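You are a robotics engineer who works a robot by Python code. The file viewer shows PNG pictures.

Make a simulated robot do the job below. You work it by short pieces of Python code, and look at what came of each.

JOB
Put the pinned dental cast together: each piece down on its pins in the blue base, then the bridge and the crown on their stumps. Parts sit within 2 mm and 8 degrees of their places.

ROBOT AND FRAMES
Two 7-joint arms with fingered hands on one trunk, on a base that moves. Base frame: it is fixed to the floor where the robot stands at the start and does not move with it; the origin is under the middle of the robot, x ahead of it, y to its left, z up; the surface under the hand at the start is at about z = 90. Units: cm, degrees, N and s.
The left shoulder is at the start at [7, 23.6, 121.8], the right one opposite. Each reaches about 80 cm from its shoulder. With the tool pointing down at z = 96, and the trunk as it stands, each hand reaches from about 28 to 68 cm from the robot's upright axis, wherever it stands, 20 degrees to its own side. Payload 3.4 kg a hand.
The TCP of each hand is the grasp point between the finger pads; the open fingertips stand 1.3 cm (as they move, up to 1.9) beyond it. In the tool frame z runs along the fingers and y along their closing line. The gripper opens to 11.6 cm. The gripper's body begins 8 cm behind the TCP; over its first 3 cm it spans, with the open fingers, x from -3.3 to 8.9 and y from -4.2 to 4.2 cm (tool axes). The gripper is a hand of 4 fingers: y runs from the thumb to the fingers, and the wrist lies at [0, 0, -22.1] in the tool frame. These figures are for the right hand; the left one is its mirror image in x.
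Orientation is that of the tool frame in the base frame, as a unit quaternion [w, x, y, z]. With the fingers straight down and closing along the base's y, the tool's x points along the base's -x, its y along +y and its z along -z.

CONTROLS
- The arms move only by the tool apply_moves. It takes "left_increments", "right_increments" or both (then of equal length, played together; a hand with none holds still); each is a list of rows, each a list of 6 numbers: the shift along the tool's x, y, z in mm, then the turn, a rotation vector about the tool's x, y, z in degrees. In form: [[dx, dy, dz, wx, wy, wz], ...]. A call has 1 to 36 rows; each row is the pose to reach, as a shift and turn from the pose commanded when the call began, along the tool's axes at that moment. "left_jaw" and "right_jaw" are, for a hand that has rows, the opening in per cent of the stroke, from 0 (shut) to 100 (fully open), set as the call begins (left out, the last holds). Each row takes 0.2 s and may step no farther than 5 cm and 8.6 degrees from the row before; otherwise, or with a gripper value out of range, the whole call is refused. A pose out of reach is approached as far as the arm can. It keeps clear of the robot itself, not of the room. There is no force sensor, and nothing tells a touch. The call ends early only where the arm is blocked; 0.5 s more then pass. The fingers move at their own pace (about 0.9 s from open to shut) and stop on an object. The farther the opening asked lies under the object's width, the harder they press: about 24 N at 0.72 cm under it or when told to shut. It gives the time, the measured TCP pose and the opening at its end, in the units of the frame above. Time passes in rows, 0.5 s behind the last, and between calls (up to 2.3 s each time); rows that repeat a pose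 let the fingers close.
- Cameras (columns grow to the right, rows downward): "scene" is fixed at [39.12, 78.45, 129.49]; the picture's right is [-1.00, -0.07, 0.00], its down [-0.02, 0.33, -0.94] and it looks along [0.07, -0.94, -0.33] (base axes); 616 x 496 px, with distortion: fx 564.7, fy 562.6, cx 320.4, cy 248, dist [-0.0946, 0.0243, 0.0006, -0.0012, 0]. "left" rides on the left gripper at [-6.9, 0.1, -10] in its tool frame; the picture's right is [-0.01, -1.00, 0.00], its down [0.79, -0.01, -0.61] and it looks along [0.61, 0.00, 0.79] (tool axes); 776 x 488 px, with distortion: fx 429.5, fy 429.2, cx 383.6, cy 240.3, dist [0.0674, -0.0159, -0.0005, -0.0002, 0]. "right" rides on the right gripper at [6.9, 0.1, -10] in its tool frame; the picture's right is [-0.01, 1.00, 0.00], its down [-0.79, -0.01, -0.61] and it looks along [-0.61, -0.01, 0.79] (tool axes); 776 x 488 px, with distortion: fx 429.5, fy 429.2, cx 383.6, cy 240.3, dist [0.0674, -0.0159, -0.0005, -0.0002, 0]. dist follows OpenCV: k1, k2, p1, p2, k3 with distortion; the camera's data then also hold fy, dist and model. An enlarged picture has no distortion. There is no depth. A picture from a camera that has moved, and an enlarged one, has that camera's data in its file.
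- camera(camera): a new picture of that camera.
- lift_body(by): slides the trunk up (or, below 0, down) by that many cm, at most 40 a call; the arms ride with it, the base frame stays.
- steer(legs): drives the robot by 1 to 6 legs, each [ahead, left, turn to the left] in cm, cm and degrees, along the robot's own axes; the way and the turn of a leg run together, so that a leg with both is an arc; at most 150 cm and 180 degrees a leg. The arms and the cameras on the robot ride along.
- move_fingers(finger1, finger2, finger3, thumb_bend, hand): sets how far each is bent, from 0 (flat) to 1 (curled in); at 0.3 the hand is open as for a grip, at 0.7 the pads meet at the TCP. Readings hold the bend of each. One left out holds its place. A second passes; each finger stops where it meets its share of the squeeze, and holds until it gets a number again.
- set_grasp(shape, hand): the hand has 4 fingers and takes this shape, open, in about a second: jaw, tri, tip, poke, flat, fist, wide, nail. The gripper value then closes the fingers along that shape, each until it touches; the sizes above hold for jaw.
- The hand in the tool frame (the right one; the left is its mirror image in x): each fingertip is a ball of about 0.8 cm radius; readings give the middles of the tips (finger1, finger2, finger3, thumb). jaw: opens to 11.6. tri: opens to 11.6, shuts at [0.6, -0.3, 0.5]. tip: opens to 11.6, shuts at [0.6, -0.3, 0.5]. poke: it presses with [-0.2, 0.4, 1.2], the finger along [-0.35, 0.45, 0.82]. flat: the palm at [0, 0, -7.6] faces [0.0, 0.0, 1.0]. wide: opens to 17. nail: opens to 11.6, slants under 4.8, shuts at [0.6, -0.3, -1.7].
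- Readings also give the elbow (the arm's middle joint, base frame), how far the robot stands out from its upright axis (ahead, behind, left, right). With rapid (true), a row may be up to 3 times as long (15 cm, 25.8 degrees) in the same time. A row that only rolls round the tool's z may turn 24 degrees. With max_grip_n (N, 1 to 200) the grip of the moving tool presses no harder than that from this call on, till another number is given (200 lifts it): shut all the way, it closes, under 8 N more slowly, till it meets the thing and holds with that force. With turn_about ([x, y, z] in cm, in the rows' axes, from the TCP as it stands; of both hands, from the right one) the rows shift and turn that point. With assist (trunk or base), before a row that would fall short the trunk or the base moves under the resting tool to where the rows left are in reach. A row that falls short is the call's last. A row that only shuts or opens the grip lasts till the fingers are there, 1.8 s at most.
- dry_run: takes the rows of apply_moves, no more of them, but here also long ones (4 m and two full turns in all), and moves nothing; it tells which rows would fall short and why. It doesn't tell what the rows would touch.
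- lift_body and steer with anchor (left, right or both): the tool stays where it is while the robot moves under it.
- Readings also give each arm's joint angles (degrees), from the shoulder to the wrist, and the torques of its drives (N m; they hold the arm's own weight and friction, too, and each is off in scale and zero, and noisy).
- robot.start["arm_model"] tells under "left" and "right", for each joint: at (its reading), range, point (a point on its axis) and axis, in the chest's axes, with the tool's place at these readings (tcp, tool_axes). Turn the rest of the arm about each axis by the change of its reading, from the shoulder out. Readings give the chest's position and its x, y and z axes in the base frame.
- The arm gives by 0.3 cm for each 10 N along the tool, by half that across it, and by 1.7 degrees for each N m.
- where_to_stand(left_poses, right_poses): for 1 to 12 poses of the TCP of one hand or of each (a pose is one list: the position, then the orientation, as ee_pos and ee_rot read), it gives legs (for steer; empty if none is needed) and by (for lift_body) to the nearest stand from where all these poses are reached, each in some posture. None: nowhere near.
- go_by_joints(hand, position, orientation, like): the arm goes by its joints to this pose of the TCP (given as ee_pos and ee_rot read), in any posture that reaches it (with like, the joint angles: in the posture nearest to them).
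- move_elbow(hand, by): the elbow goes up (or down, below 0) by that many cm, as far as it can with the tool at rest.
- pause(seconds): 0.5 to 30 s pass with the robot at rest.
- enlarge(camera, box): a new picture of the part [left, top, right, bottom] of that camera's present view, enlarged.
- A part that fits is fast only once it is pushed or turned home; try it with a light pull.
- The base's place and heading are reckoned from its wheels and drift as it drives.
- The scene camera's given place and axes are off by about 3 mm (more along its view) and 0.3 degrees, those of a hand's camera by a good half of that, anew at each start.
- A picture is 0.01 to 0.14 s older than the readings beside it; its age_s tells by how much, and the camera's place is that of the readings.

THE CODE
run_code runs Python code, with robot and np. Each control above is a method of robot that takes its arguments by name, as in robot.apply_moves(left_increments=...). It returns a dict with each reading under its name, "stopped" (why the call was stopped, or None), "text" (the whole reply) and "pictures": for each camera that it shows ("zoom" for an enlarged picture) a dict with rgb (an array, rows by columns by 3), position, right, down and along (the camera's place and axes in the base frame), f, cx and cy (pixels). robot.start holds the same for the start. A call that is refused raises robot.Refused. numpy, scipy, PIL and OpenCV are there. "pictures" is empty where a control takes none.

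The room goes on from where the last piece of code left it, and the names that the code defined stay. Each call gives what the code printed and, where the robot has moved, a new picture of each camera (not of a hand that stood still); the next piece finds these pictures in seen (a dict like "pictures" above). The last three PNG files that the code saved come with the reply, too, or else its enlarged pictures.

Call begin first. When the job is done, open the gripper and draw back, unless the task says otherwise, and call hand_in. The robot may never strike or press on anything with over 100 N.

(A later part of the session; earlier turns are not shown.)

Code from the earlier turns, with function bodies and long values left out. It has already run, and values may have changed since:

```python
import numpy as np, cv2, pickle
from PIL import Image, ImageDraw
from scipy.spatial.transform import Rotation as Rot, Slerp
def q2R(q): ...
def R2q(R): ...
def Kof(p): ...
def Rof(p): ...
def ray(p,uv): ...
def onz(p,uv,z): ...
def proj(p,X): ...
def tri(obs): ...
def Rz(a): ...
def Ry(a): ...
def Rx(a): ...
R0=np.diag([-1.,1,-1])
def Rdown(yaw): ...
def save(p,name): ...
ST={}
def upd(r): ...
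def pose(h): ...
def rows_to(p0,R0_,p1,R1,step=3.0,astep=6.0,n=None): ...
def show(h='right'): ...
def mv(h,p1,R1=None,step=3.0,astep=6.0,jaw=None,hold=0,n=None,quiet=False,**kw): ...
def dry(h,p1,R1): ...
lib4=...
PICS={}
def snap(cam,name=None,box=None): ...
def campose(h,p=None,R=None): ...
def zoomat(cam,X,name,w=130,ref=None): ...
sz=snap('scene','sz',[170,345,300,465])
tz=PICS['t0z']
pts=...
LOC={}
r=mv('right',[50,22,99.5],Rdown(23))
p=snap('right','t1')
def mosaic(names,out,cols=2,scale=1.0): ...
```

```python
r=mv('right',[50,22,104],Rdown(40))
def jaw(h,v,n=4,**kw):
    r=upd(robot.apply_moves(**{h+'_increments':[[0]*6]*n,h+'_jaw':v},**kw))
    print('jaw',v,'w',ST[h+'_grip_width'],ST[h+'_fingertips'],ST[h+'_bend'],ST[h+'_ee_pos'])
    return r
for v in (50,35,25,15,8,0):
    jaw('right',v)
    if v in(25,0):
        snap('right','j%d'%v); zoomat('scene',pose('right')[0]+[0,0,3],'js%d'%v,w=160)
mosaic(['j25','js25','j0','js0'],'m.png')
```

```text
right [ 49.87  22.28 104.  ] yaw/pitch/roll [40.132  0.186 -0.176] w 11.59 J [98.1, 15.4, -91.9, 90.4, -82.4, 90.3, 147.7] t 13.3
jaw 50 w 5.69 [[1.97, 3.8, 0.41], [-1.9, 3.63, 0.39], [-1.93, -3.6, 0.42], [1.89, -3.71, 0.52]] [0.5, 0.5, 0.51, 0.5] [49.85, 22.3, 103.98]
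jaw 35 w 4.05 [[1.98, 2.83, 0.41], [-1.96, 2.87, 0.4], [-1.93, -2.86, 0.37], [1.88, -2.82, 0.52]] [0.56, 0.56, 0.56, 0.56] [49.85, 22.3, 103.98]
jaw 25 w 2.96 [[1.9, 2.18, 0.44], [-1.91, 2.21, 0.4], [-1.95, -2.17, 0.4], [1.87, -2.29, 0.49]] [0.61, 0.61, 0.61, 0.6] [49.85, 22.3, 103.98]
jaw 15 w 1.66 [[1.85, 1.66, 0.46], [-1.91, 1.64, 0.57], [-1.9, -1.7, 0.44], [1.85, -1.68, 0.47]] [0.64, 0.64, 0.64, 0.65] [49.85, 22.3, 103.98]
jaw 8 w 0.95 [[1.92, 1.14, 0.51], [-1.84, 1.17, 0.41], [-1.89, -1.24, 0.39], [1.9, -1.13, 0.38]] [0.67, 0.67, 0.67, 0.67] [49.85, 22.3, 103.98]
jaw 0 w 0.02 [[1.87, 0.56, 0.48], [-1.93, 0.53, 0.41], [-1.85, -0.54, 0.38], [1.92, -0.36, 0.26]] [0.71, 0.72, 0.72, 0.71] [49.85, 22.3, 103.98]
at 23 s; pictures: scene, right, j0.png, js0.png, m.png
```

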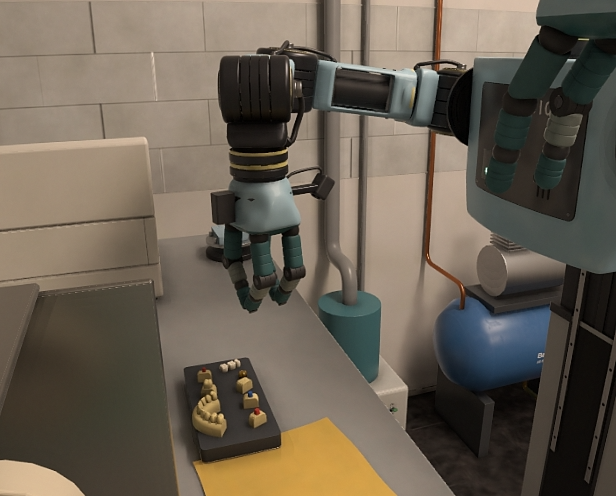

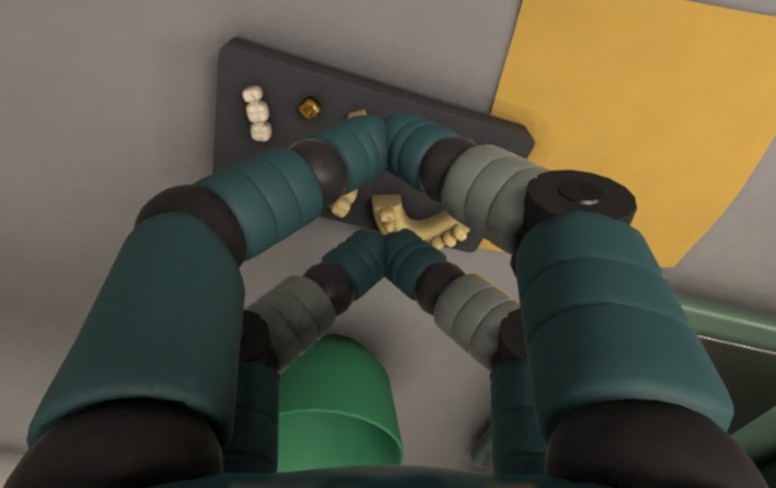

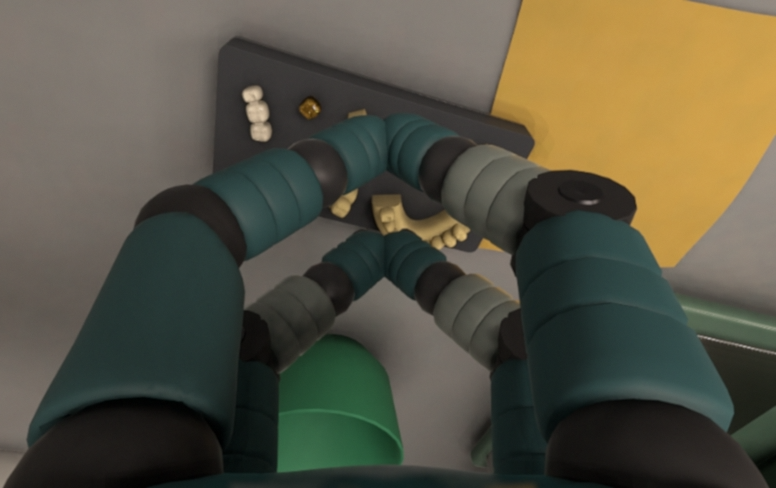

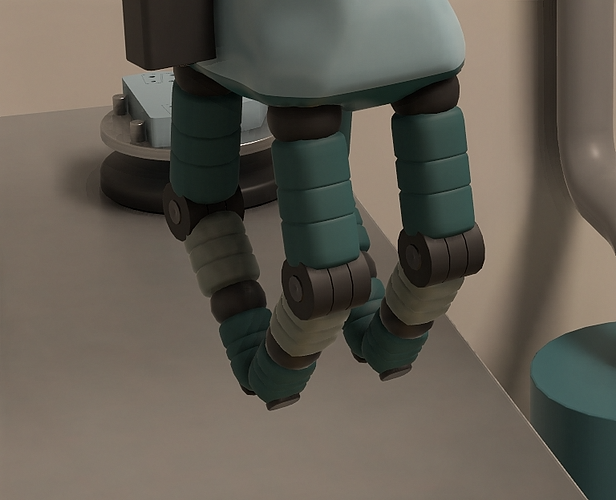

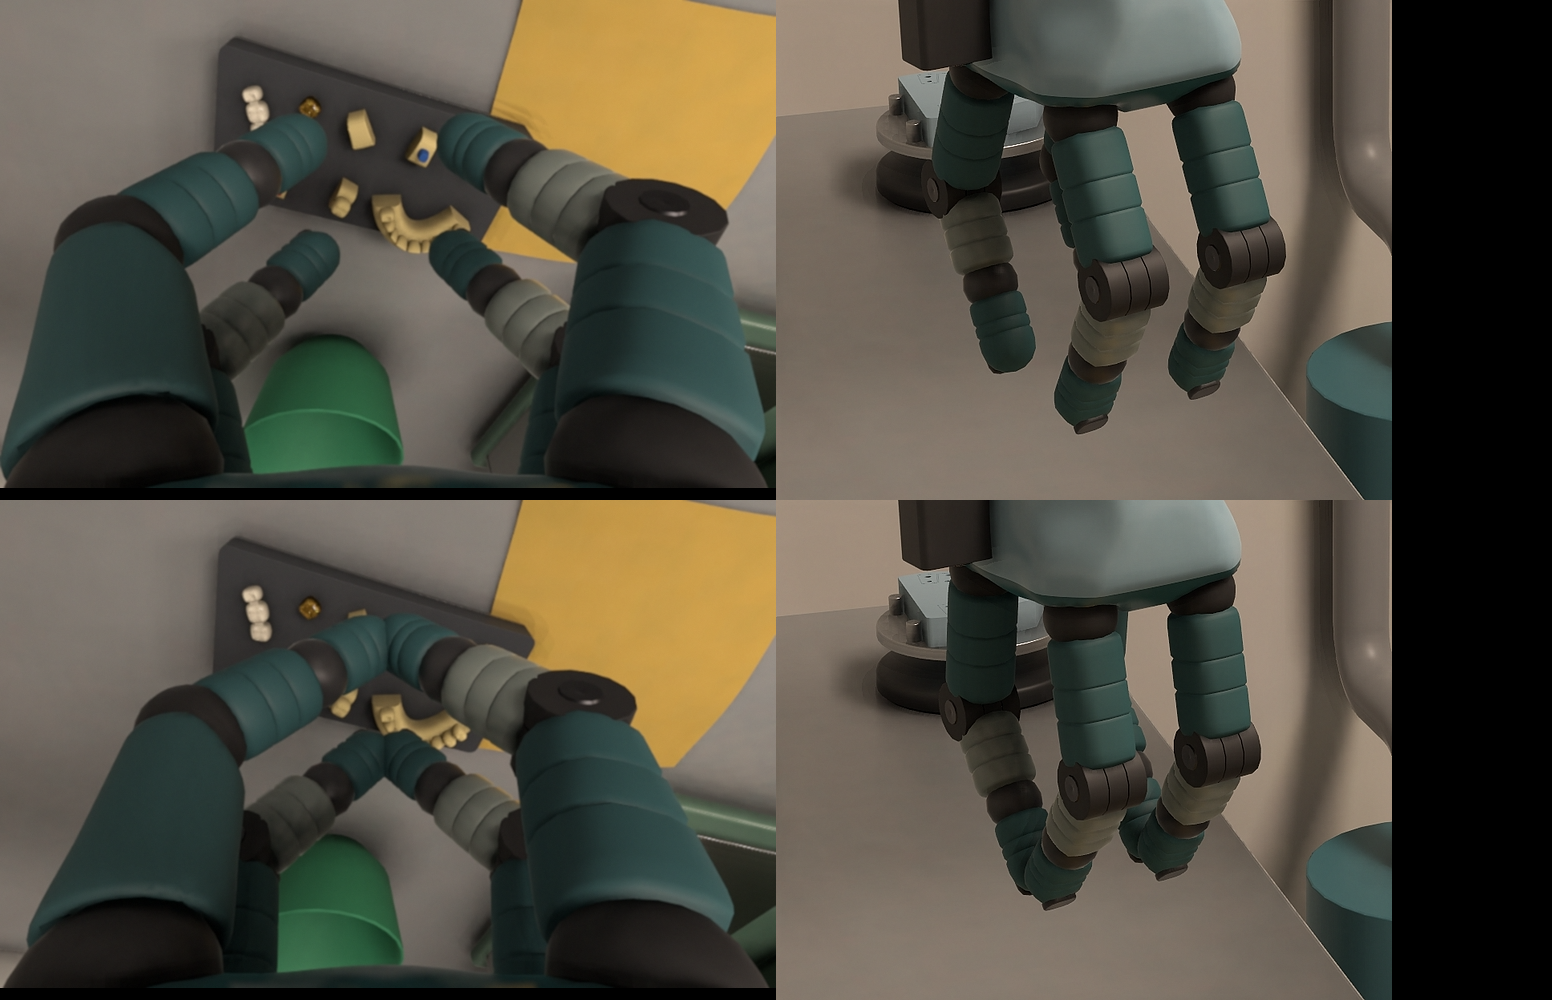

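```python
lib5=r'''
CMD={}
LOG=[]
def sync(h): CMD[h]=pose(h)
def resid(h):
    p,R=pose(h);pc,Rc=CMD[h]
    return p-pc, Rot.from_matrix(R@Rc.T).as_rotvec(degrees=True)
def go(h,p1,R1=None,step=3.0,astep=6.0,jaw=None,hold=0,n=None,quiet=False,**kw):
    p0,R0_=CMD[h]
    if R1 is None: R1=R0_
    p1=np.array(p1,float)
    rows=rows_to(p0,R0_,p1,R1,step,astep,n)
    rows+= [rows[-1]]*hold
    assert len(rows)<=36,len(rows)
    a={h+'_increments':rows}
    if jaw is not None: a[h+'_jaw']=jaw
    r=upd(robot.apply_moves(**a,**kw))
    CMD[h]=(p1,R1)
    dp,dw=resid(h); LOG.append((h,p1,R1,dp,dw))
    if not quiet: print(h,'cmd',p1,'ypr',Rot.from_matrix(R1@R0.T).as_euler('ZYX',degrees=True).round(2),'res',dp.round(2),dw.round(2),'w',ST[h+'_grip_width'],'J',ST[h+'_joint angles'])
    if r.get('stopped') or np.linalg.norm(dp)>0.8 or np.linalg.norm(dw)>2:
        print(r['text']); raise RuntimeError('fell short')
    return r
def rel(h,d,**kw): return go(h,CMD[h][0]+np.array(d,float),**kw)
CAMT={'right':np.array([6.9,0.1,-10.]),'left':np.array([-6.9,0.1,-10.])}
'''
open('lib5.py','w').write(lib5); exec(lib5)
jaw('right',100)
sync('right'); sync('left')
LOC['arch']=onz(PICS['t1'],(478,262),93.3)
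print(LOC['arch'])
go('right',[55,20,103],Rdown(113))
go('right',[55.5,18.5,99],Rdown(113))
p=snap('right','t2')
for k in ['redS','redL','blue','tooth','flat','bridge','crown']:
    zoomat('right',LOC[k]-[0,0,0.7],'B_'+k,ref=p)
zoomat('right',LOC['arch'],'B_arch',ref=p,w=200)
mosaic(['B_redS','B_redL','B_blue','B_tooth','B_flat','B_arch'],'m.png')
```

```text
jaw 100 w 11.56 [[1.88, 6.61, 0.4], [-1.83, 6.58, 0.49], [-1.93, -6.59, 0.58], [1.84, -6.55, 0.54]] [0.3, 0.3, 0.3, 0.3] [49.85, 22.3, 103.98]
[54.817 29.02  93.3  ]
right cmd [ 55.  20. 103.] ypr [113.   0.   0.] res [ 0.02 -0.04 -0.06] [0.29 0.22 0.  ] w 11.56 J [94.8, 20.3, -90.5, 86.6, -85.6, 91.0, 66.1]
right cmd [55.5 18.5 99. ] ypr [113.   0.   0.] res [-0.04  0.02 -0.08] [0.29 0.22 0.  ] w 11.56 J [91.8, 23.4, -93.9, 89.6, -88.3, 86.4, 65.9]
at 28 s; pictures: scene, right, B_crown.png, B_arch.png, m.png
```

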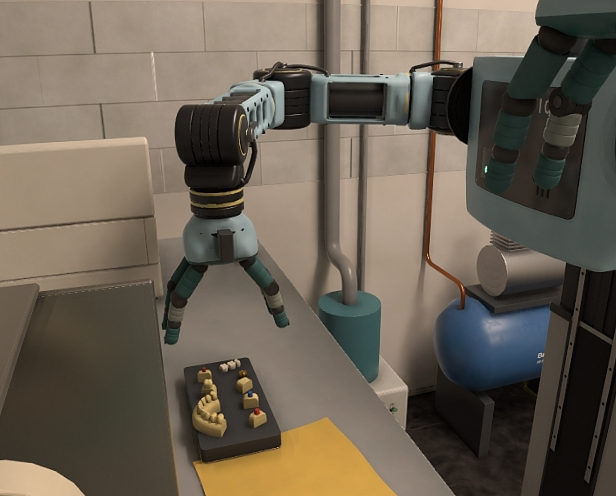

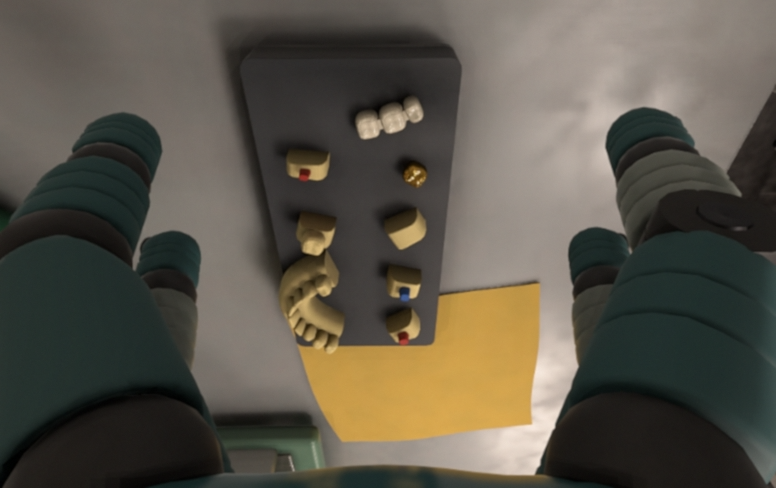

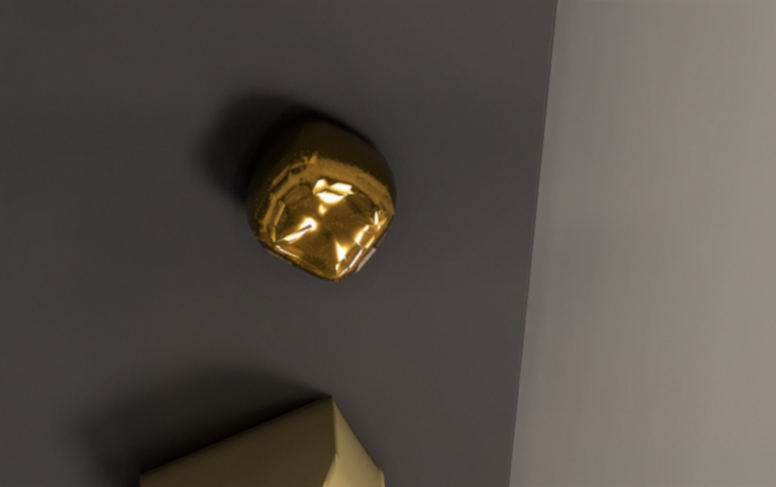

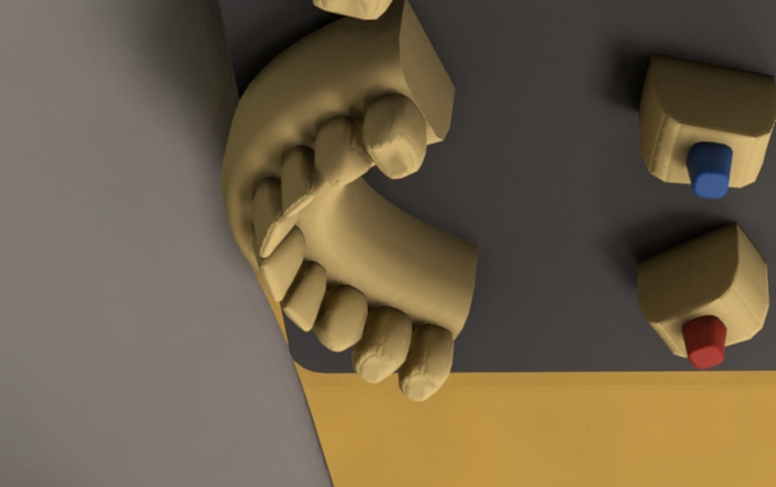

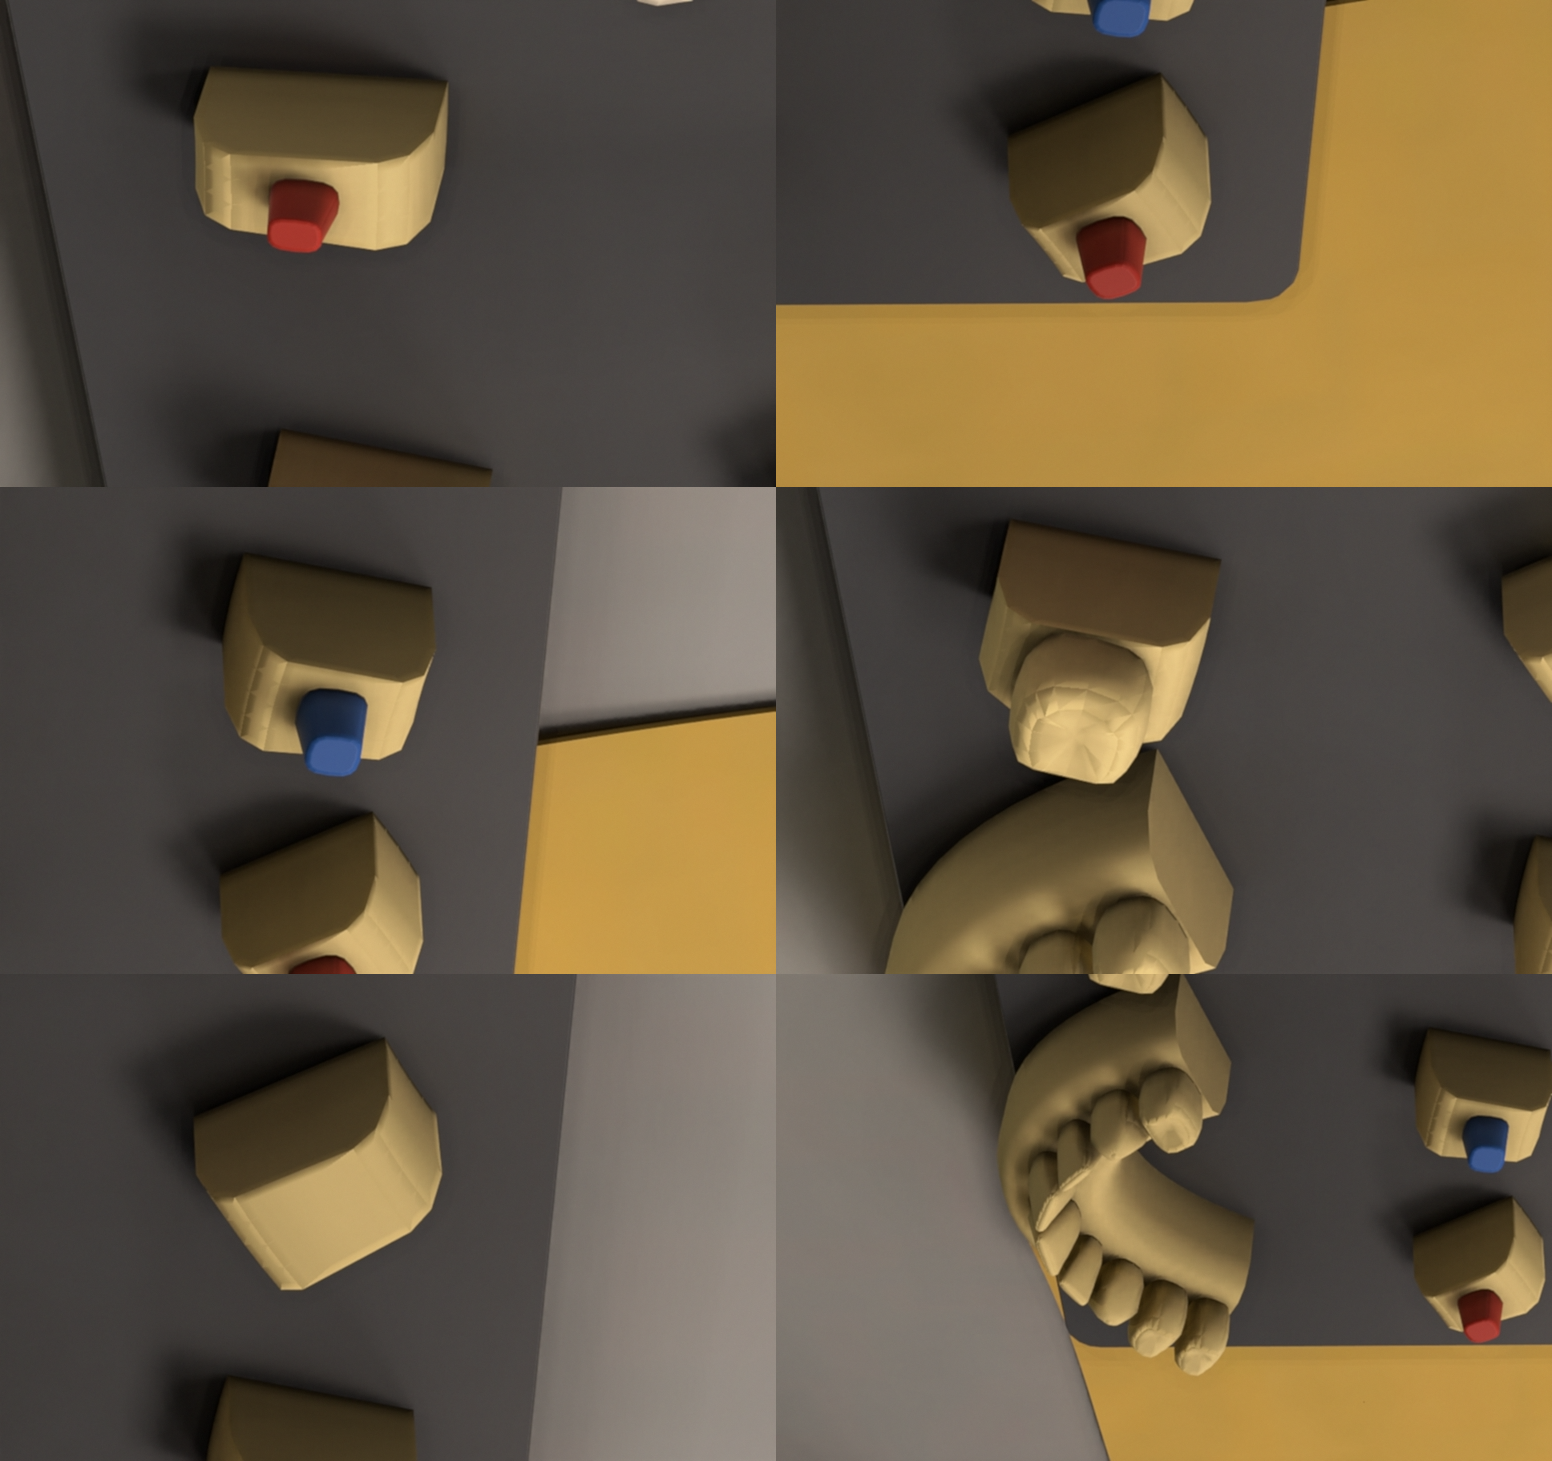

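```python
BC=np.array([65.6,-28.5,94.7])
def viewpose(X,yaw,h,dx=0,dy=0,tilt=0):
    # TCP pose so that X lies about on the line camera -> pinch (tool x=+1.9), h cm under the TCP
    R=Rdown(yaw)@Ry(tilt)
    c=CAMT['right']; d=np.array([1.9,0,1.5])-c; d/=d[2]
    Xt=c+d*(h+10)+np.array([dx,dy,0])
    return np.array(X)-R@Xt,R
go('right',[55.5,15,105],Rdown(100))
go('right',[60,-22,105],Rdown(60))
i=0
for yaw,h in [(55,5),(15,5),(-20,6)]:
    p,R=viewpose(BC,yaw,h); go('right',p,R)
    f=snap('right','bf%d'%i); zoomat('right',BC,'bz%d'%i,w=330,ref=f); i+=1
```

```text
right cmd [ 55.5  15.  105. ] ypr [100.   0.   0.] res [ 0.23 -0.28 -0.12] [ 0.54  0.29 -0.02] w 11.56 J [97.2, 31.1, -90.0, 96.5, -83.4, 92.3, 78.5]
right cmd [ 60. -22. 105.] ypr [60.  0.  0.] res [ 0.04 -0.1  -0.64] [0.3  0.17 0.  ] w 11.56 J [94.5, 95.2, -85.4, 113.3, -86.6, 98.3, 71.3]
right cmd [ 65.792 -28.173  99.7  ] ypr [55.  0.  0.] res [ 0.15  0.09 -0.28] [0.3  0.16 0.03] w 11.56 J [88.4, 91.2, -88.7, 94.7, -89.8, 89.6, 61.4]
right cmd [ 65.957 -28.373  99.7  ] ypr [15.  0.  0.] res [ 0.11 -0.22 -0.33] [ 0.31  0.27 -0.05] w 11.56 J [86.2, 91.2, -86.6, 93.7, -89.6, 89.6, 100.3]
right cmd [ 65.56  -28.444 100.7  ] ypr [-20.   0.   0.] res [-0.   -0.2  -0.56] [ 0.27  0.19 -0.15] w 11.56 J [85.0, 92.1, -84.0, 94.8, -89.4, 91.0, 135.7]
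at 38 s; pictures: scene, right, bz1.png, bf2.png, bz2.png
```

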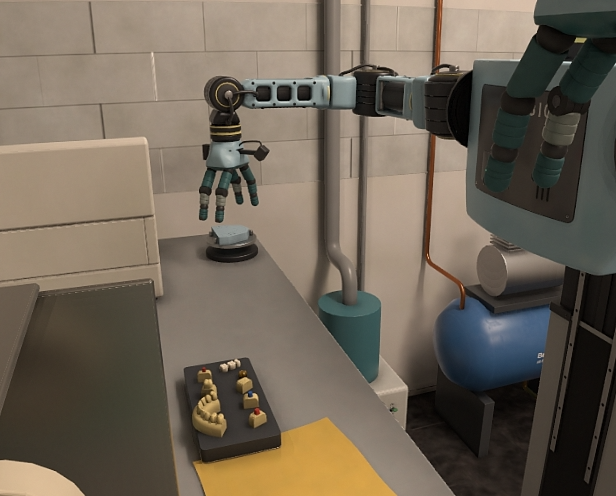

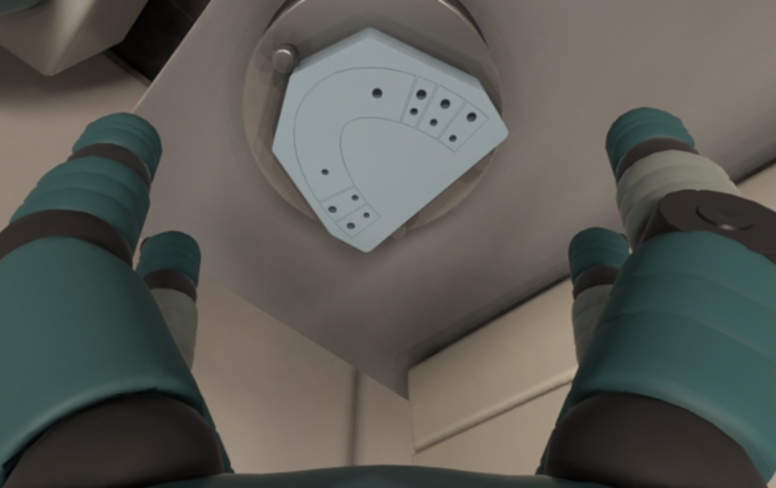

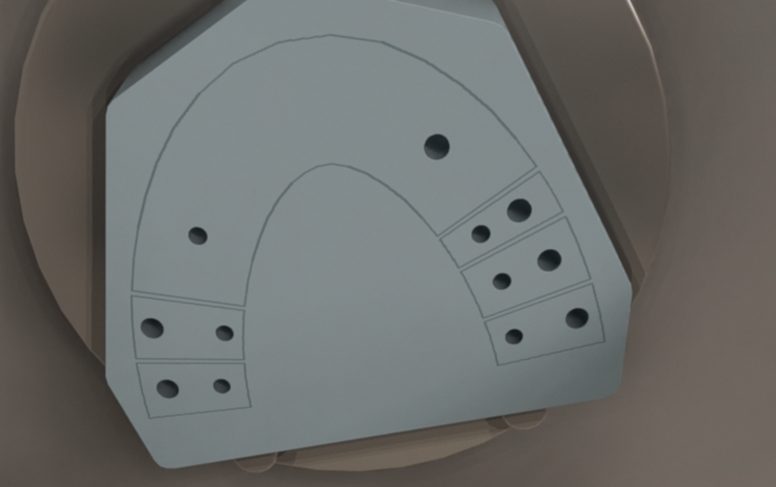

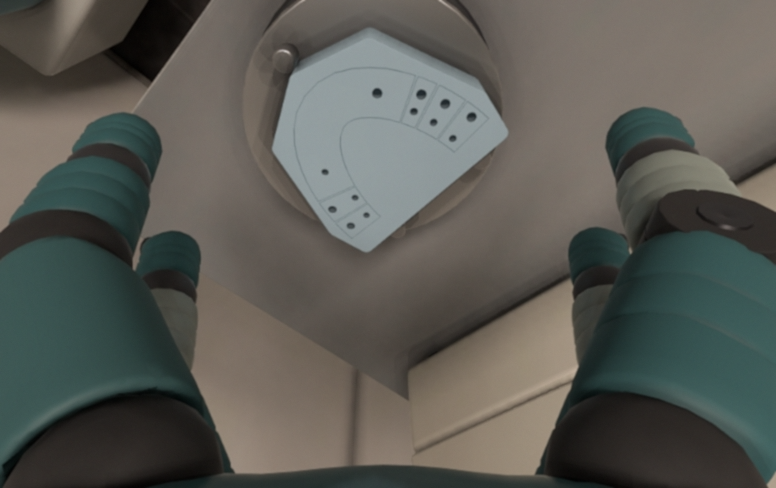

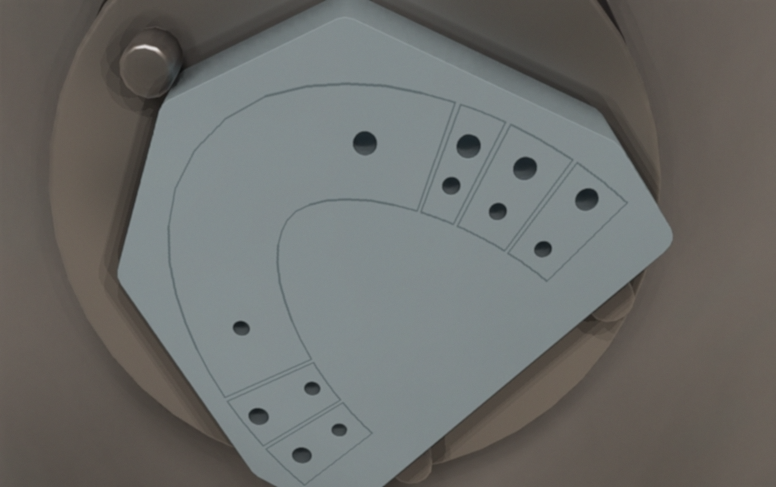

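```python
for yaw,h,tilt in [(20,10,0),(40,4,15),(60,8,-10),(100,4,0),(145,7,0),(190,4.5,0),(235,6,0),(190,9,10),(140,5,12)]:
    p,R=viewpose(BC,yaw,h,tilt=tilt); go('right',p,R,hold=2)
    f=snap('right','bf%d'%i); zoomat('right',BC,'bz%d'%i,w=330*15/(h+10),ref=f); i+=1
NB=i
mosaic(['bz%d'%k for k in range(NB)],'m.png',cols=3,scale=0.6)
```

```text
right cmd [ 63.887 -29.045 104.7  ] ypr [20.  0.  0.] res [ 0.01 -0.11 -0.53] [ 0.34  0.06 -0.08] w 11.56 J [86.2, 95.1, -78.2, 98.0, -88.2, 97.8, 95.9]
right cmd [ 66.981 -27.313  98.353] ypr [40. 15.  0.] res [ 0.14 -0.11 -0.68] [0.12 0.58 0.06] w 11.56 J [78.8, 76.0, -81.7, 79.8, -95.3, 101.8, 76.2]
right cmd [ 64.4   -30.465 102.418] ypr [ 60. -10.  -0.] res [ 0.01 -0.29 -0.22] [ 0.23 -0.07 -0.02] w 11.56 J [79.8, 101.9, -78.8, 97.1, -80.9, 83.3, 47.9]
right cmd [ 65.437 -27.703  98.7  ] ypr [100.   0.   0.] res [ 0.25 -0.13 -0.53] [-0.03  0.32 -0.02] w 11.56 J [75.0, 91.5, -78.5, 95.6, -89.8, 86.6, 17.0]
right cmd [ 65.975 -28.821 101.7  ] ypr [145.   0.   0.] res [ 0.05 -0.16 -0.38] [0.47 0.33 0.31] w 11.56 J [75.5, 91.7, -73.8, 93.2, -88.9, 91.7, -30.8]
right cmd [ 65.018 -28.629  99.2  ] ypr [-170.    0.    0.] res [-0.04 -0.12 -0.48] [0.21 0.25 0.1 ] w 11.56 J [71.2, 93.4, -74.5, 96.2, -89.0, 86.7, -74.3]
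right cmd [ 65.664 -28.476 100.7  ] ypr [-125.    0.    0.] res [ 0.1  -0.28 -0.39] [0.36 0.06 0.28] w 11.56 J [70.7, 92.2, -71.0, 94.9, -89.1, 89.5, -119.6]
right cmd [ 65.392 -28.603 103.8  ] ypr [-170.   10.    0.] res [ 0.05 -0.23 -0.4 ] [ 0.05  0.22 -0.21] w 11.56 J [70.4, 100.9, -68.1, 104.2, -88.6, 82.2, -72.7]
right cmd [ 64.501 -27.617  99.512] ypr [140.  12.   0.] res [ 0.12 -0.15 -0.41] [ 0.36  0.01 -0.19] w 11.56 J [64.9, 98.2, -69.2, 110.5, -99.6, 81.9, -12.8]
at 56 s; pictures: scene, right, bf11.png, bz11.png, m.png
```

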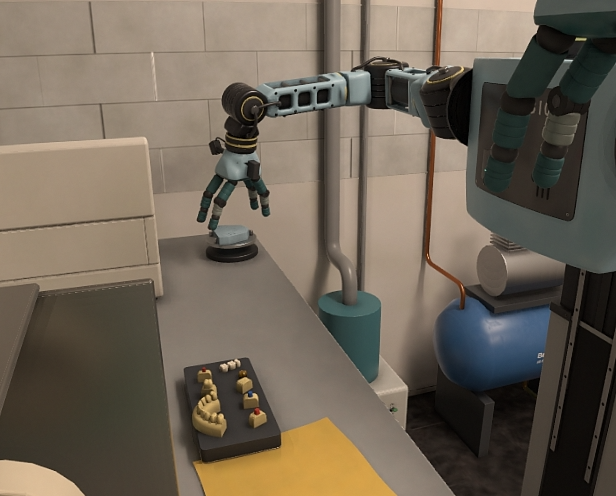

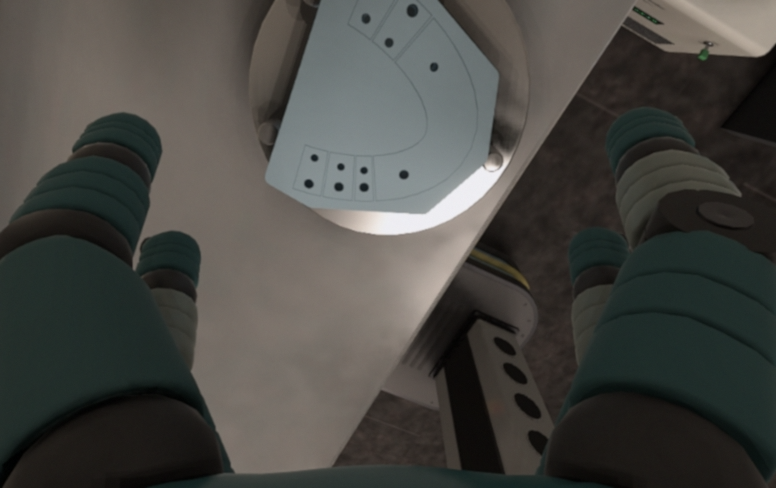

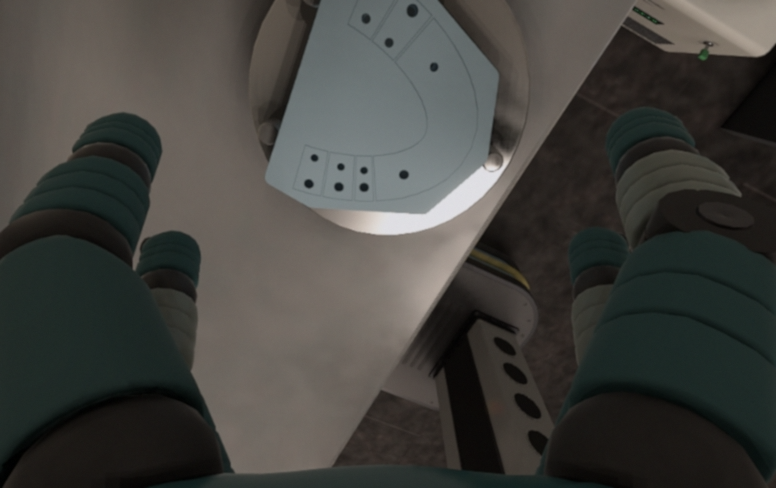

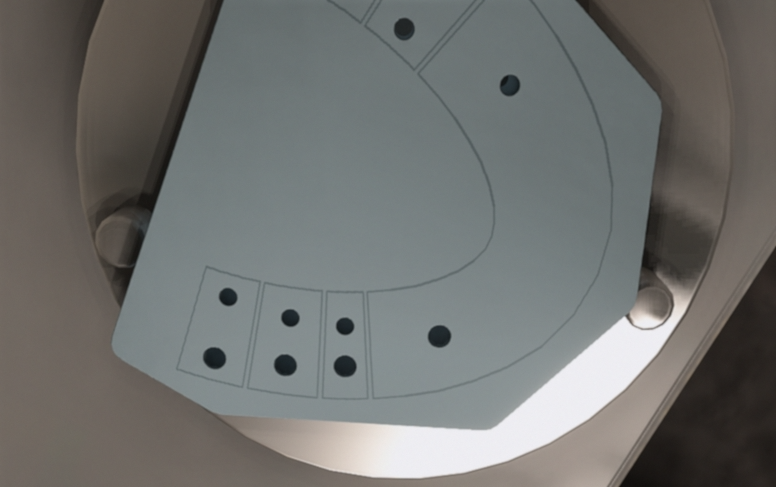

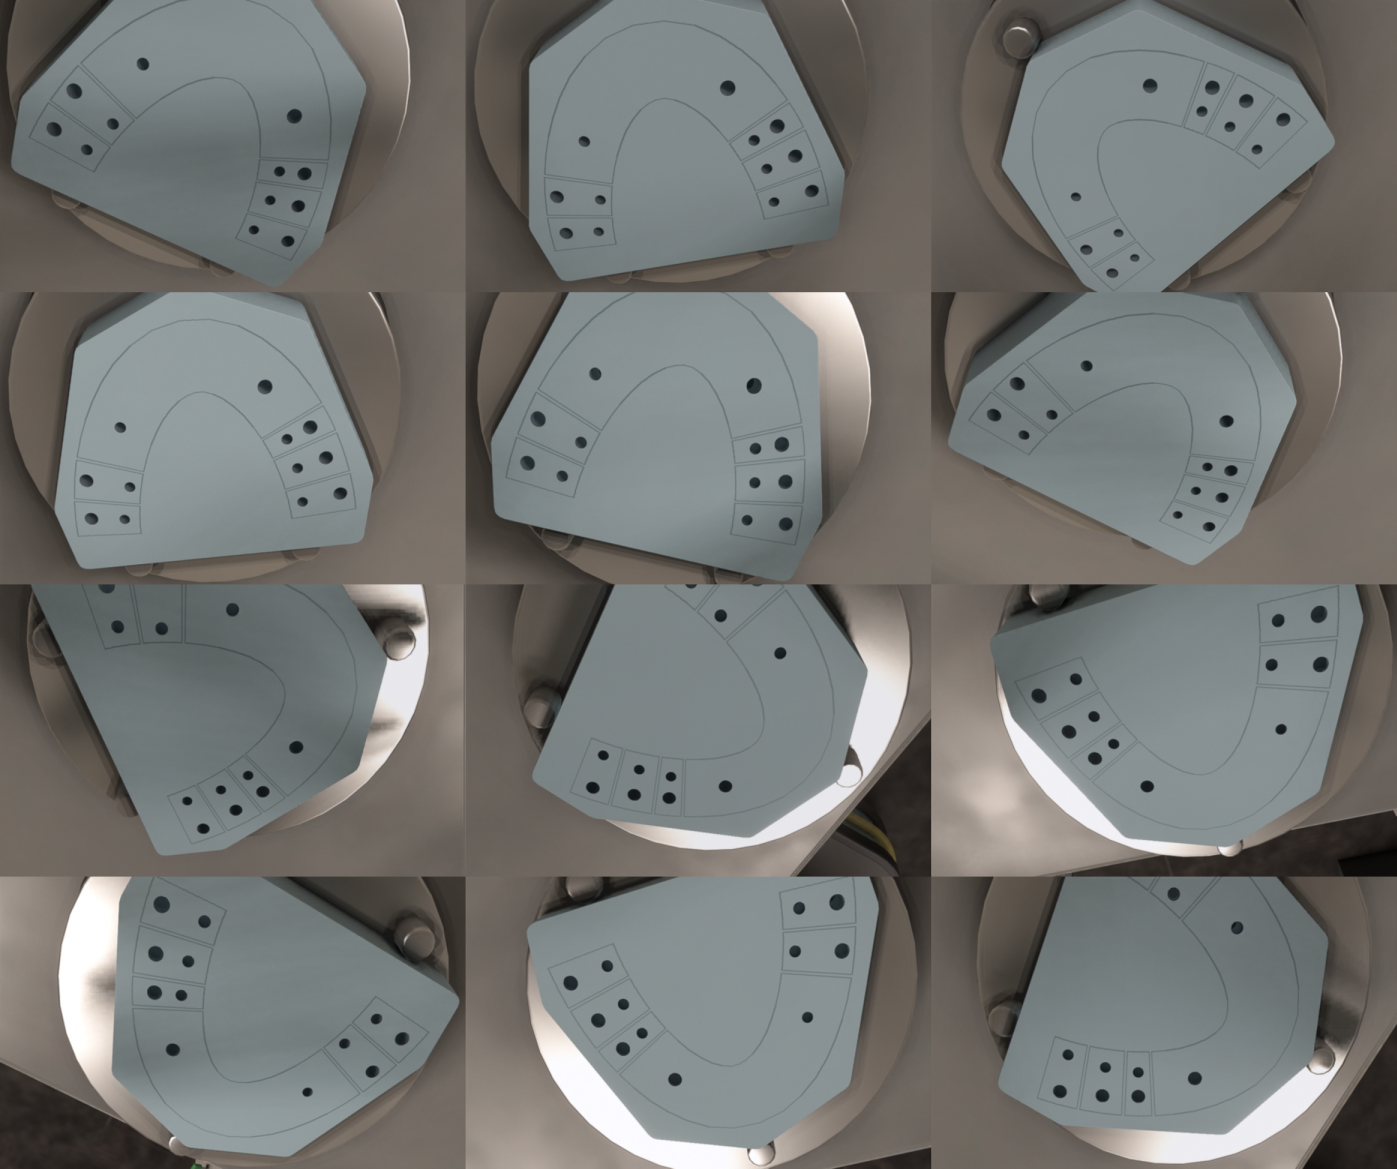

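```python
lib6=r'''
from scipy.optimize import least_squares
HN=['AL','AS','P5b','P5s','M6b','M6s','M7b','M7s','N6b','N6s','N7b','N7s']
def blobs(p,rmin=2.0):
    g=p['rgb'].astype(np.float32); g=(g[...,1]+g[...,2])/2
    k=int(p['f']/1000*45)|1; k=max(k,21)
    bg=cv2.morphologyEx(g,cv2.MORPH_CLOSE,cv2.getStructuringElement(cv2.MORPH_ELLIPSE,(k,k)))
    rat=g/np.maximum(bg,1)
    m=(rat<0.72).astype(np.uint8)
    m=cv2.morphologyEx(m,cv2.MORPH_OPEN,np.ones((3,3),np.uint8))
    cs,_=cv2.findContours(m,cv2.RETR_EXTERNAL,cv2.CHAIN_APPROX_NONE)
    out=[];H,W=g.shape
    gs=cv2.GaussianBlur(g,(0,0),0.7)
    from scipy.ndimage import map_coordinates
    for c in cs:
        if len(c)<10: continue
        (x,y),(a,b),an=cv2.fitEllipse(c)
        A=cv2.contourArea(c)
        if min(a,b)<2*rmin or max(a,b)>k*1.2 or A<0.8*np.pi*a*b/4 or min(a,b)<0.25*max(a,b): continue
        R=max(a,b)/2
        if x<R+3 or y<R+3 or x>W-R-4 or y>H-R-4: continue
        pts=[]
        t=np.linspace(0,2*np.pi,40,endpoint=False); ca,sa=np.cos(np.radians(an)),np.sin(np.radians(an))
        for tt in t:
            e=np.array([a/2*np.cos(tt)*ca-b/2*np.sin(tt)*sa,a/2*np.cos(tt)*sa+b/2*np.sin(tt)*ca]); L=np.linalg.norm(e); d=e/L
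            s=np.linspace(L-2.5,L+3.5,31); v=map_coordinates(gs,[y+d[1]*s,x+d[0]*s],order=1,mode='nearest')
            dv=np.maximum(np.diff(v),0)**2
            if dv.sum()<=0: continue
            sm=(((s[1:]+s[:-1])/2)*dv).sum()/dv.sum(); pts.append([x+d[0]*sm,y+d[1]*sm])
        if len(pts)<20: continue
        (x,y),(a,b),an=cv2.fitEllipse(np.array(pts,np.float32))
        out.append((x,y,max(a,b),min(a,b)))
    return np.array(out).reshape(-1,4)
def match(p,H3,tol_cm=0.12,search_cm=0.8):
    B=blobs(p); uv=proj(p,H3)
    sc=p['f']/np.linalg.norm(H3.mean(0)-p['position'])
    best=(0,0,None)
    for i in range(len(uv)):
        for b in B:
            d=b[:2]-uv[i]
            if np.linalg.norm(d)>search_cm*sc: continue
            D=np.linalg.norm((uv+d)[:,None]-B[None,:,:2],axis=2)
            ok=D.min(1)<tol_cm*sc*1.6
            s=(ok.sum(),-D.min(1)[ok].mean()-0.05*np.linalg.norm(d))
            if s>best[:2]: best=(s[0],s[1],{j:B[D[j].argmin()] for j in range(len(uv)) if ok[j]})
    return best[2] or {}
'''
open('lib6.py','w').write(lib6); exec(lib6)
uv1=np.array([(437,147),(197,236),(519,210),(481,234),(549,260),(502,281),(577,318),(514,337),(151,328),(224,333),(167,389),(221,386)],float)
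H3=onz(PICS['bz1'],uv1,94.7)
OBS=[match(PICS['bz%d'%k],H3,tol_cm=0.15,search_cm=1.2) for k in range(NB)]
print([len(o) for o in OBS])
for j in range(12):
    X,e=tri([(PICS['bz%d'%k],OBS[k][j][:2]) for k in range(NB) if j in OBS[k]]); print(HN[j],X,e.round(2))
```

```text
[12, 12, 12, 12, 12, 12, 10, 9, 12, 12, 12, 9]
AL [ 63.946 -28.231  94.855] [0.05 0.05 0.04 0.09 0.14 0.03 0.1  0.06 0.09 0.06 0.13 0.07]
AS [ 66.132 -31.319  94.848] [0.04 0.05 0.04 0.1  0.12 0.06 0.11 0.06 0.07 0.07 0.12 0.05]
P5b [ 64.54  -26.777  94.855] [0.05 0.06 0.04 0.09 0.14 0.02 0.09 0.07 0.09 0.06 0.12 0.08]
P5s [ 65.03  -27.213  94.855] [0.05 0.06 0.04 0.09 0.13 0.02 0.09 0.07 0.09 0.06 0.12 0.08]
M6b [ 65.171 -26.067  94.855] [0.05 0.06 0.04 0.08 0.14 0.02 0.09 0.07 0.09 0.06 0.12 0.09]
M6s [ 65.684 -26.654  94.854] [0.05 0.06 0.05 0.09 0.13 0.02 0.09 0.07 0.08 0.06 0.11 0.08]
M7b [ 65.987 -25.293  94.854] [0.06 0.06 0.05 0.08 0.13 0.02 0.08 0.07 0.08 0.06 0.11 0.09]
M7s [ 66.55  -26.15   94.852] [0.05 0.06 0.05 0.08 0.13 0.03 0.08 0.07 0.08 0.06 0.11 0.09]
N6b [ 67.86  -31.785  94.852] [0.04 0.05 0.05 0.09 0.11 0.07 0.07 0.07 0.11]
N6s [ 67.659 -30.655  94.844] [0.04 0.05 0.05 0.09 0.11 0.06 0.1  0.06 0.07 0.07 0.11 0.05]
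N7b [ 68.922 -31.394  94.85 ] [0.05 0.05 0.05 0.09 0.1  0.07 0.07 0.08 0.11]
N7s [ 68.647 -30.545  94.831] [0.03 0.06 0.04 0.1  0.09 0.08 0.08 0.06 0.08 0.11]
at 56 s; pictures: none, as the robot has not moved
```

```python
def corr(p,m,e=None):
    # m: mount correction in camera axes (cm, deg); e: per view correction in world (cm, deg about the camera's place)
    R=Rof(p); o=np.array(p['position'],float)
    o=o+R@m[:3]; R=R@Rot.from_rotvec(m[3:],degrees=True).as_matrix()
    if e is not None:
        o=o+e[:3]; R=Rot.from_rotvec(e[3:],degrees=True).as_matrix()@R
    q=dict(p); q['position']=o; q['right'],q['down'],q['along']=R.T; return q
H0=np.array([tri([(PICS['bz%d'%k],OBS[k][j][:2]) for k in range(NB) if j in OBS[k]])[0] for j in range(12)])
def unpack(x):
    xy=x[:24].reshape(12,2); pl=x[24:27]; H=np.c_[xy,pl[0]+(xy-BC[:2])@pl[1:]]
    return H,x[27:33],x[33:].reshape(-1,6)
def res(x):
    H,m,E=unpack(x); out=[]
    for k in range(NB):
        q=corr(PICS['bz%d'%k],m,E[k]); js=list(OBS[k]); 
        out.append((proj(q,H[js])-np.array([OBS[k][j][:2] for j in js])).ravel()/0.3)
    out+= [m/np.array([.2,.2,.2,.2,.2,.2]),(E/np.array([.08,.08,.08,.15,.15,.15])).ravel()]
    return np.concatenate(out)
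x0=np.r_[H0[:,:2].ravel(),94.85,0,0,np.zeros(6+6*NB)]
s=least_squares(res,x0,loss='soft_l1')
HOLES,MR,E=unpack(s.x)
print('plane',s.x[24:27],np.degrees(s.x[25:27]),'mount',MR); print(E.round(2)); print('rms px',np.sqrt(np.mean(s.fun[:-6-6*NB]**2))*0.3)
for j in range(12):
    d=[OBS[k][j][2]/PICS['bz%d'%k]['f']*((HOLES[j]-PICS['bz%d'%k]['position'])@PICS['bz%d'%k]['along']) for k in range(NB) if j in OBS[k]]
    print(HN[j],HOLES[j],'dia',np.median(d).round(3))
for a in range(0,12,2):
    d=HOLES[a]-HOLES[a+1]; print(HN[a],np.linalg.norm(d).round(3),np.degrees(np.arctan2(d[1],d[0])).round(1))
print([ (l[3].round(2)) for l in LOG[-12:]])
```

```text
plane [95.193 -0.     0.   ] [-0.008  0.009] mount [-0.024  0.078  0.054 -0.143  0.108  0.059]
[[ 0.01  0.02  0.05  0.03  0.    0.05]
 [-0.05 -0.02 -0.01 -0.01 -0.01  0.27]
 [-0.01  0.02  0.02  0.01 -0.01  0.11]
 [-0.05  0.01 -0.09 -0.01  0.05 -0.05]
 [ 0.05 -0.03 -0.04  0.03 -0.03 -0.1 ]
 [ 0.03 -0.02  0.08 -0.02  0.01 -0.01]
 [ 0.01  0.12 -0.03  0.04  0.01 -0.09]
 [-0.01 -0.01 -0.08 -0.03 -0.02 -0.11]
 [-0.02  0.07  0.08  0.05  0.   -0.11]
 [ 0.03 -0.02  0.04 -0.08 -0.02 -0.15]
 [-0.01 -0.04  0.03 -0.02  0.04  0.15]
 [ 0.01 -0.06 -0.06 -0.04 -0.01  0.26]]
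rms px 0.04109757131052516
AL [ 63.972 -28.236  95.193] dia 0.357
AS [ 66.114 -31.259  95.193] dia 0.285
P5b [ 64.553 -26.811  95.194] dia 0.359
P5s [ 65.034 -27.238  95.193] dia 0.277
M6b [ 65.171 -26.115  95.194] dia 0.361
M6s [ 65.673 -26.69   95.193] dia 0.279
M7b [ 65.97  -25.357  95.194] dia 0.362
M7s [ 66.522 -26.197  95.193] dia 0.278
N6b [ 67.805 -31.717  95.192] dia 0.37
N6s [ 67.607 -30.608  95.193] dia 0.287
N7b [ 68.846 -31.333  95.192] dia 0.372
N7s [ 68.573 -30.491  95.192] dia 0.288
AL 3.705 125.3
P5b 0.643 138.4
M6b 0.764 131.2
M7b 1.005 123.3
N6b 1.126 -79.9
N7b 0.885 -72.0
[array([ 0.15,  0.09, -0.28]), array([ 0.11, -0.22, -0.33]), array([-0.  , -0.2 , -0.56]), array([ 0.01, -0.11, -0.53]), array([ 0.14, -0.11, -0.68]), array([ 0.01, -0.29, -0.22]), array([ 0.25, -0.13, -0.53]), array([ 0.05, -0.16, -0.38]), array([-0.04, -0.12, -0.48]), array([ 0.1 , -0.28, -0.39]), array([ 0.05, -0.23, -0.4 ]), array([ 0.12, -0.15, -0.41])]
at 56 s; pictures: none, as the robot has not moved
```

```python
i=NB
for yaw,h,dx,dy in [(100,22,-6,0),(55,20,0,9),(55,20,-3,-9),(55,6,-2,3.5),(55,6,-2,-3.5),(30,3.5,-1,0)]:
    p,R=viewpose(BC,yaw,h,dx=dx,dy=dy); go('right',p,R,hold=2)
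    f=snap('right','bf%d'%i); zoomat('right',[66.3,-28.7,95],'bz%d'%i,w=330*15/(h+10),ref=f); i+=1
NB=i
OBS=[match(corr(PICS['bz%d'%k],MR),HOLES,tol_cm=0.15,search_cm=1.0) for k in range(NB)]
print([len(o) for o in OBS])
x0=np.r_[HOLES[:,:2].ravel(),95.1,0,0,MR,np.zeros(6*NB)]
s=least_squares(res,x0,loss='soft_l1')
HOLES,MR,E=unpack(s.x)
cov=np.linalg.inv(s.jac.T@s.jac); sd=np.sqrt(np.diag(cov))
print('plane',s.x[24:27],sd[24:27],'mount',MR,sd[27:33]); print(E.round(2)); print('rms px',np.sqrt(np.mean(s.fun[:-6-6*NB]**2))*0.3)
print(HOLES)
for a in range(0,12,2):
    d=HOLES[a]-HOLES[a+1]; print(HN[a],np.linalg.norm(d).round(3),np.degrees(np.arctan2(d[1],d[0])).round(1))
```

```text
right cmd [ 67.684 -41.346 116.7  ] ypr [100.   0.   0.] res [ 0.02 -0.38 -0.53] [0.53 0.45 0.14] w 11.56 J [120.1, 81.9, -92.3, 57.4, -101.6, 115.6, -14.2]
right cmd [ 69.317 -38.602 114.7  ] ypr [55.  0.  0.] res [-0.01 -0.19 -0.49] [ 0.2   0.36 -0.08] w 11.56 J [113.9, 80.9, -90.6, 60.7, -98.1, 112.1, 36.3]
right cmd [ 52.851 -30.735 114.7  ] ypr [55.  0.  0.] res [ 0.31 -0.07 -0.29] [ 0.36  0.06 -0.08] w 11.58 J [90.8, 112.0, -64.7, 116.2, -77.8, 113.3, 64.6]
right cmd [ 67.255 -32.17  100.7  ] ypr [55.  0.  0.] res [ 0.3  -0.2  -0.44] [ 0.35  0.31 -0.08] w 11.58 J [71.3, 90.4, -72.0, 85.0, -89.4, 89.3, 52.5]
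right cmd [ 61.521 -28.155 100.7  ] ypr [55.  0.  0.] res [ 0.18 -0.18 -0.39] [ 0.26  0.   -0.08] w 11.58 J [69.5, 100.4, -72.6, 106.2, -87.1, 86.1, 64.2]
right cmd [ 65.618 -28.47   98.2  ] ypr [30.  0.  0.] res [ 0.04 -0.15 -0.4 ] [0.13 0.39 0.02] w 11.58 J [67.1, 91.9, -72.4, 94.4, -89.5, 84.8, 85.5]
[12, 12, 12, 12, 12, 12, 10, 9, 12, 12, 12, 9, 12, 12, 12, 12, 12, 12]
plane [95.212 -0.     0.   ] [0.169 0.001 0.001] mount [-0.031  0.08   0.098 -0.149  0.147  0.   ] [0.037 0.1   0.143 0.069 0.115 0.142]
[[-0.    0.01  0.06  0.03  0.02  0.05]
 [-0.06 -0.02 -0.   -0.   -0.    0.27]
 [-0.02  0.02  0.03  0.02  0.    0.12]
 [-0.05  0.01 -0.1  -0.01  0.07 -0.05]
 [ 0.04 -0.03 -0.03  0.03 -0.02 -0.09]
 [ 0.03 -0.02  0.08 -0.01  0.03 -0.01]
 [ 0.01  0.11 -0.02  0.05  0.02 -0.08]
 [-0.01 -0.02 -0.08 -0.03 -0.01 -0.11]
 [-0.01  0.07  0.09  0.05  0.   -0.1 ]
 [ 0.03 -0.01  0.05 -0.07 -0.02 -0.14]
 [-0.   -0.03  0.03 -0.01  0.04  0.17]
 [ 0.01 -0.06 -0.05 -0.04 -0.01  0.27]
 [-0.03  0.01 -0.09 -0.04  0.06 -0.05]
 [ 0.03 -0.    0.01 -0.04 -0.03 -0.08]
 [-0.05  0.04  0.07  0.05 -0.01 -0.01]
 [-0.03  0.02 -0.01  0.04 -0.01  0.05]
 [ 0.06 -0.01 -0.01 -0.08 -0.06 -0.  ]
 [ 0.07 -0.02 -0.03 -0.01 -0.04  0.12]]
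rms px 0.03952069558069591
[[ 63.971 -28.238  95.212]
 [ 66.111 -31.249  95.21 ]
 [ 64.549 -26.818  95.213]
 [ 65.029 -27.243  95.212]
 [ 65.164 -26.123  95.213]
 [ 65.666 -26.695  95.212]
 [ 65.96  -25.366  95.213]
 [ 66.511 -26.203  95.212]
 [ 67.797 -31.704  95.209]
 [ 67.599 -30.599  95.21 ]
 [ 68.835 -31.319  95.209]
 [ 68.562 -30.481  95.209]]
AL 3.693 125.4
P5b 0.641 138.5
M6b 0.761 131.2
M7b 1.002 123.4
N6b 1.123 -79.8
N7b 0.882 -71.9
at 68 s; pictures: scene, right, bz16.png, bf17.png, bz17.png
```

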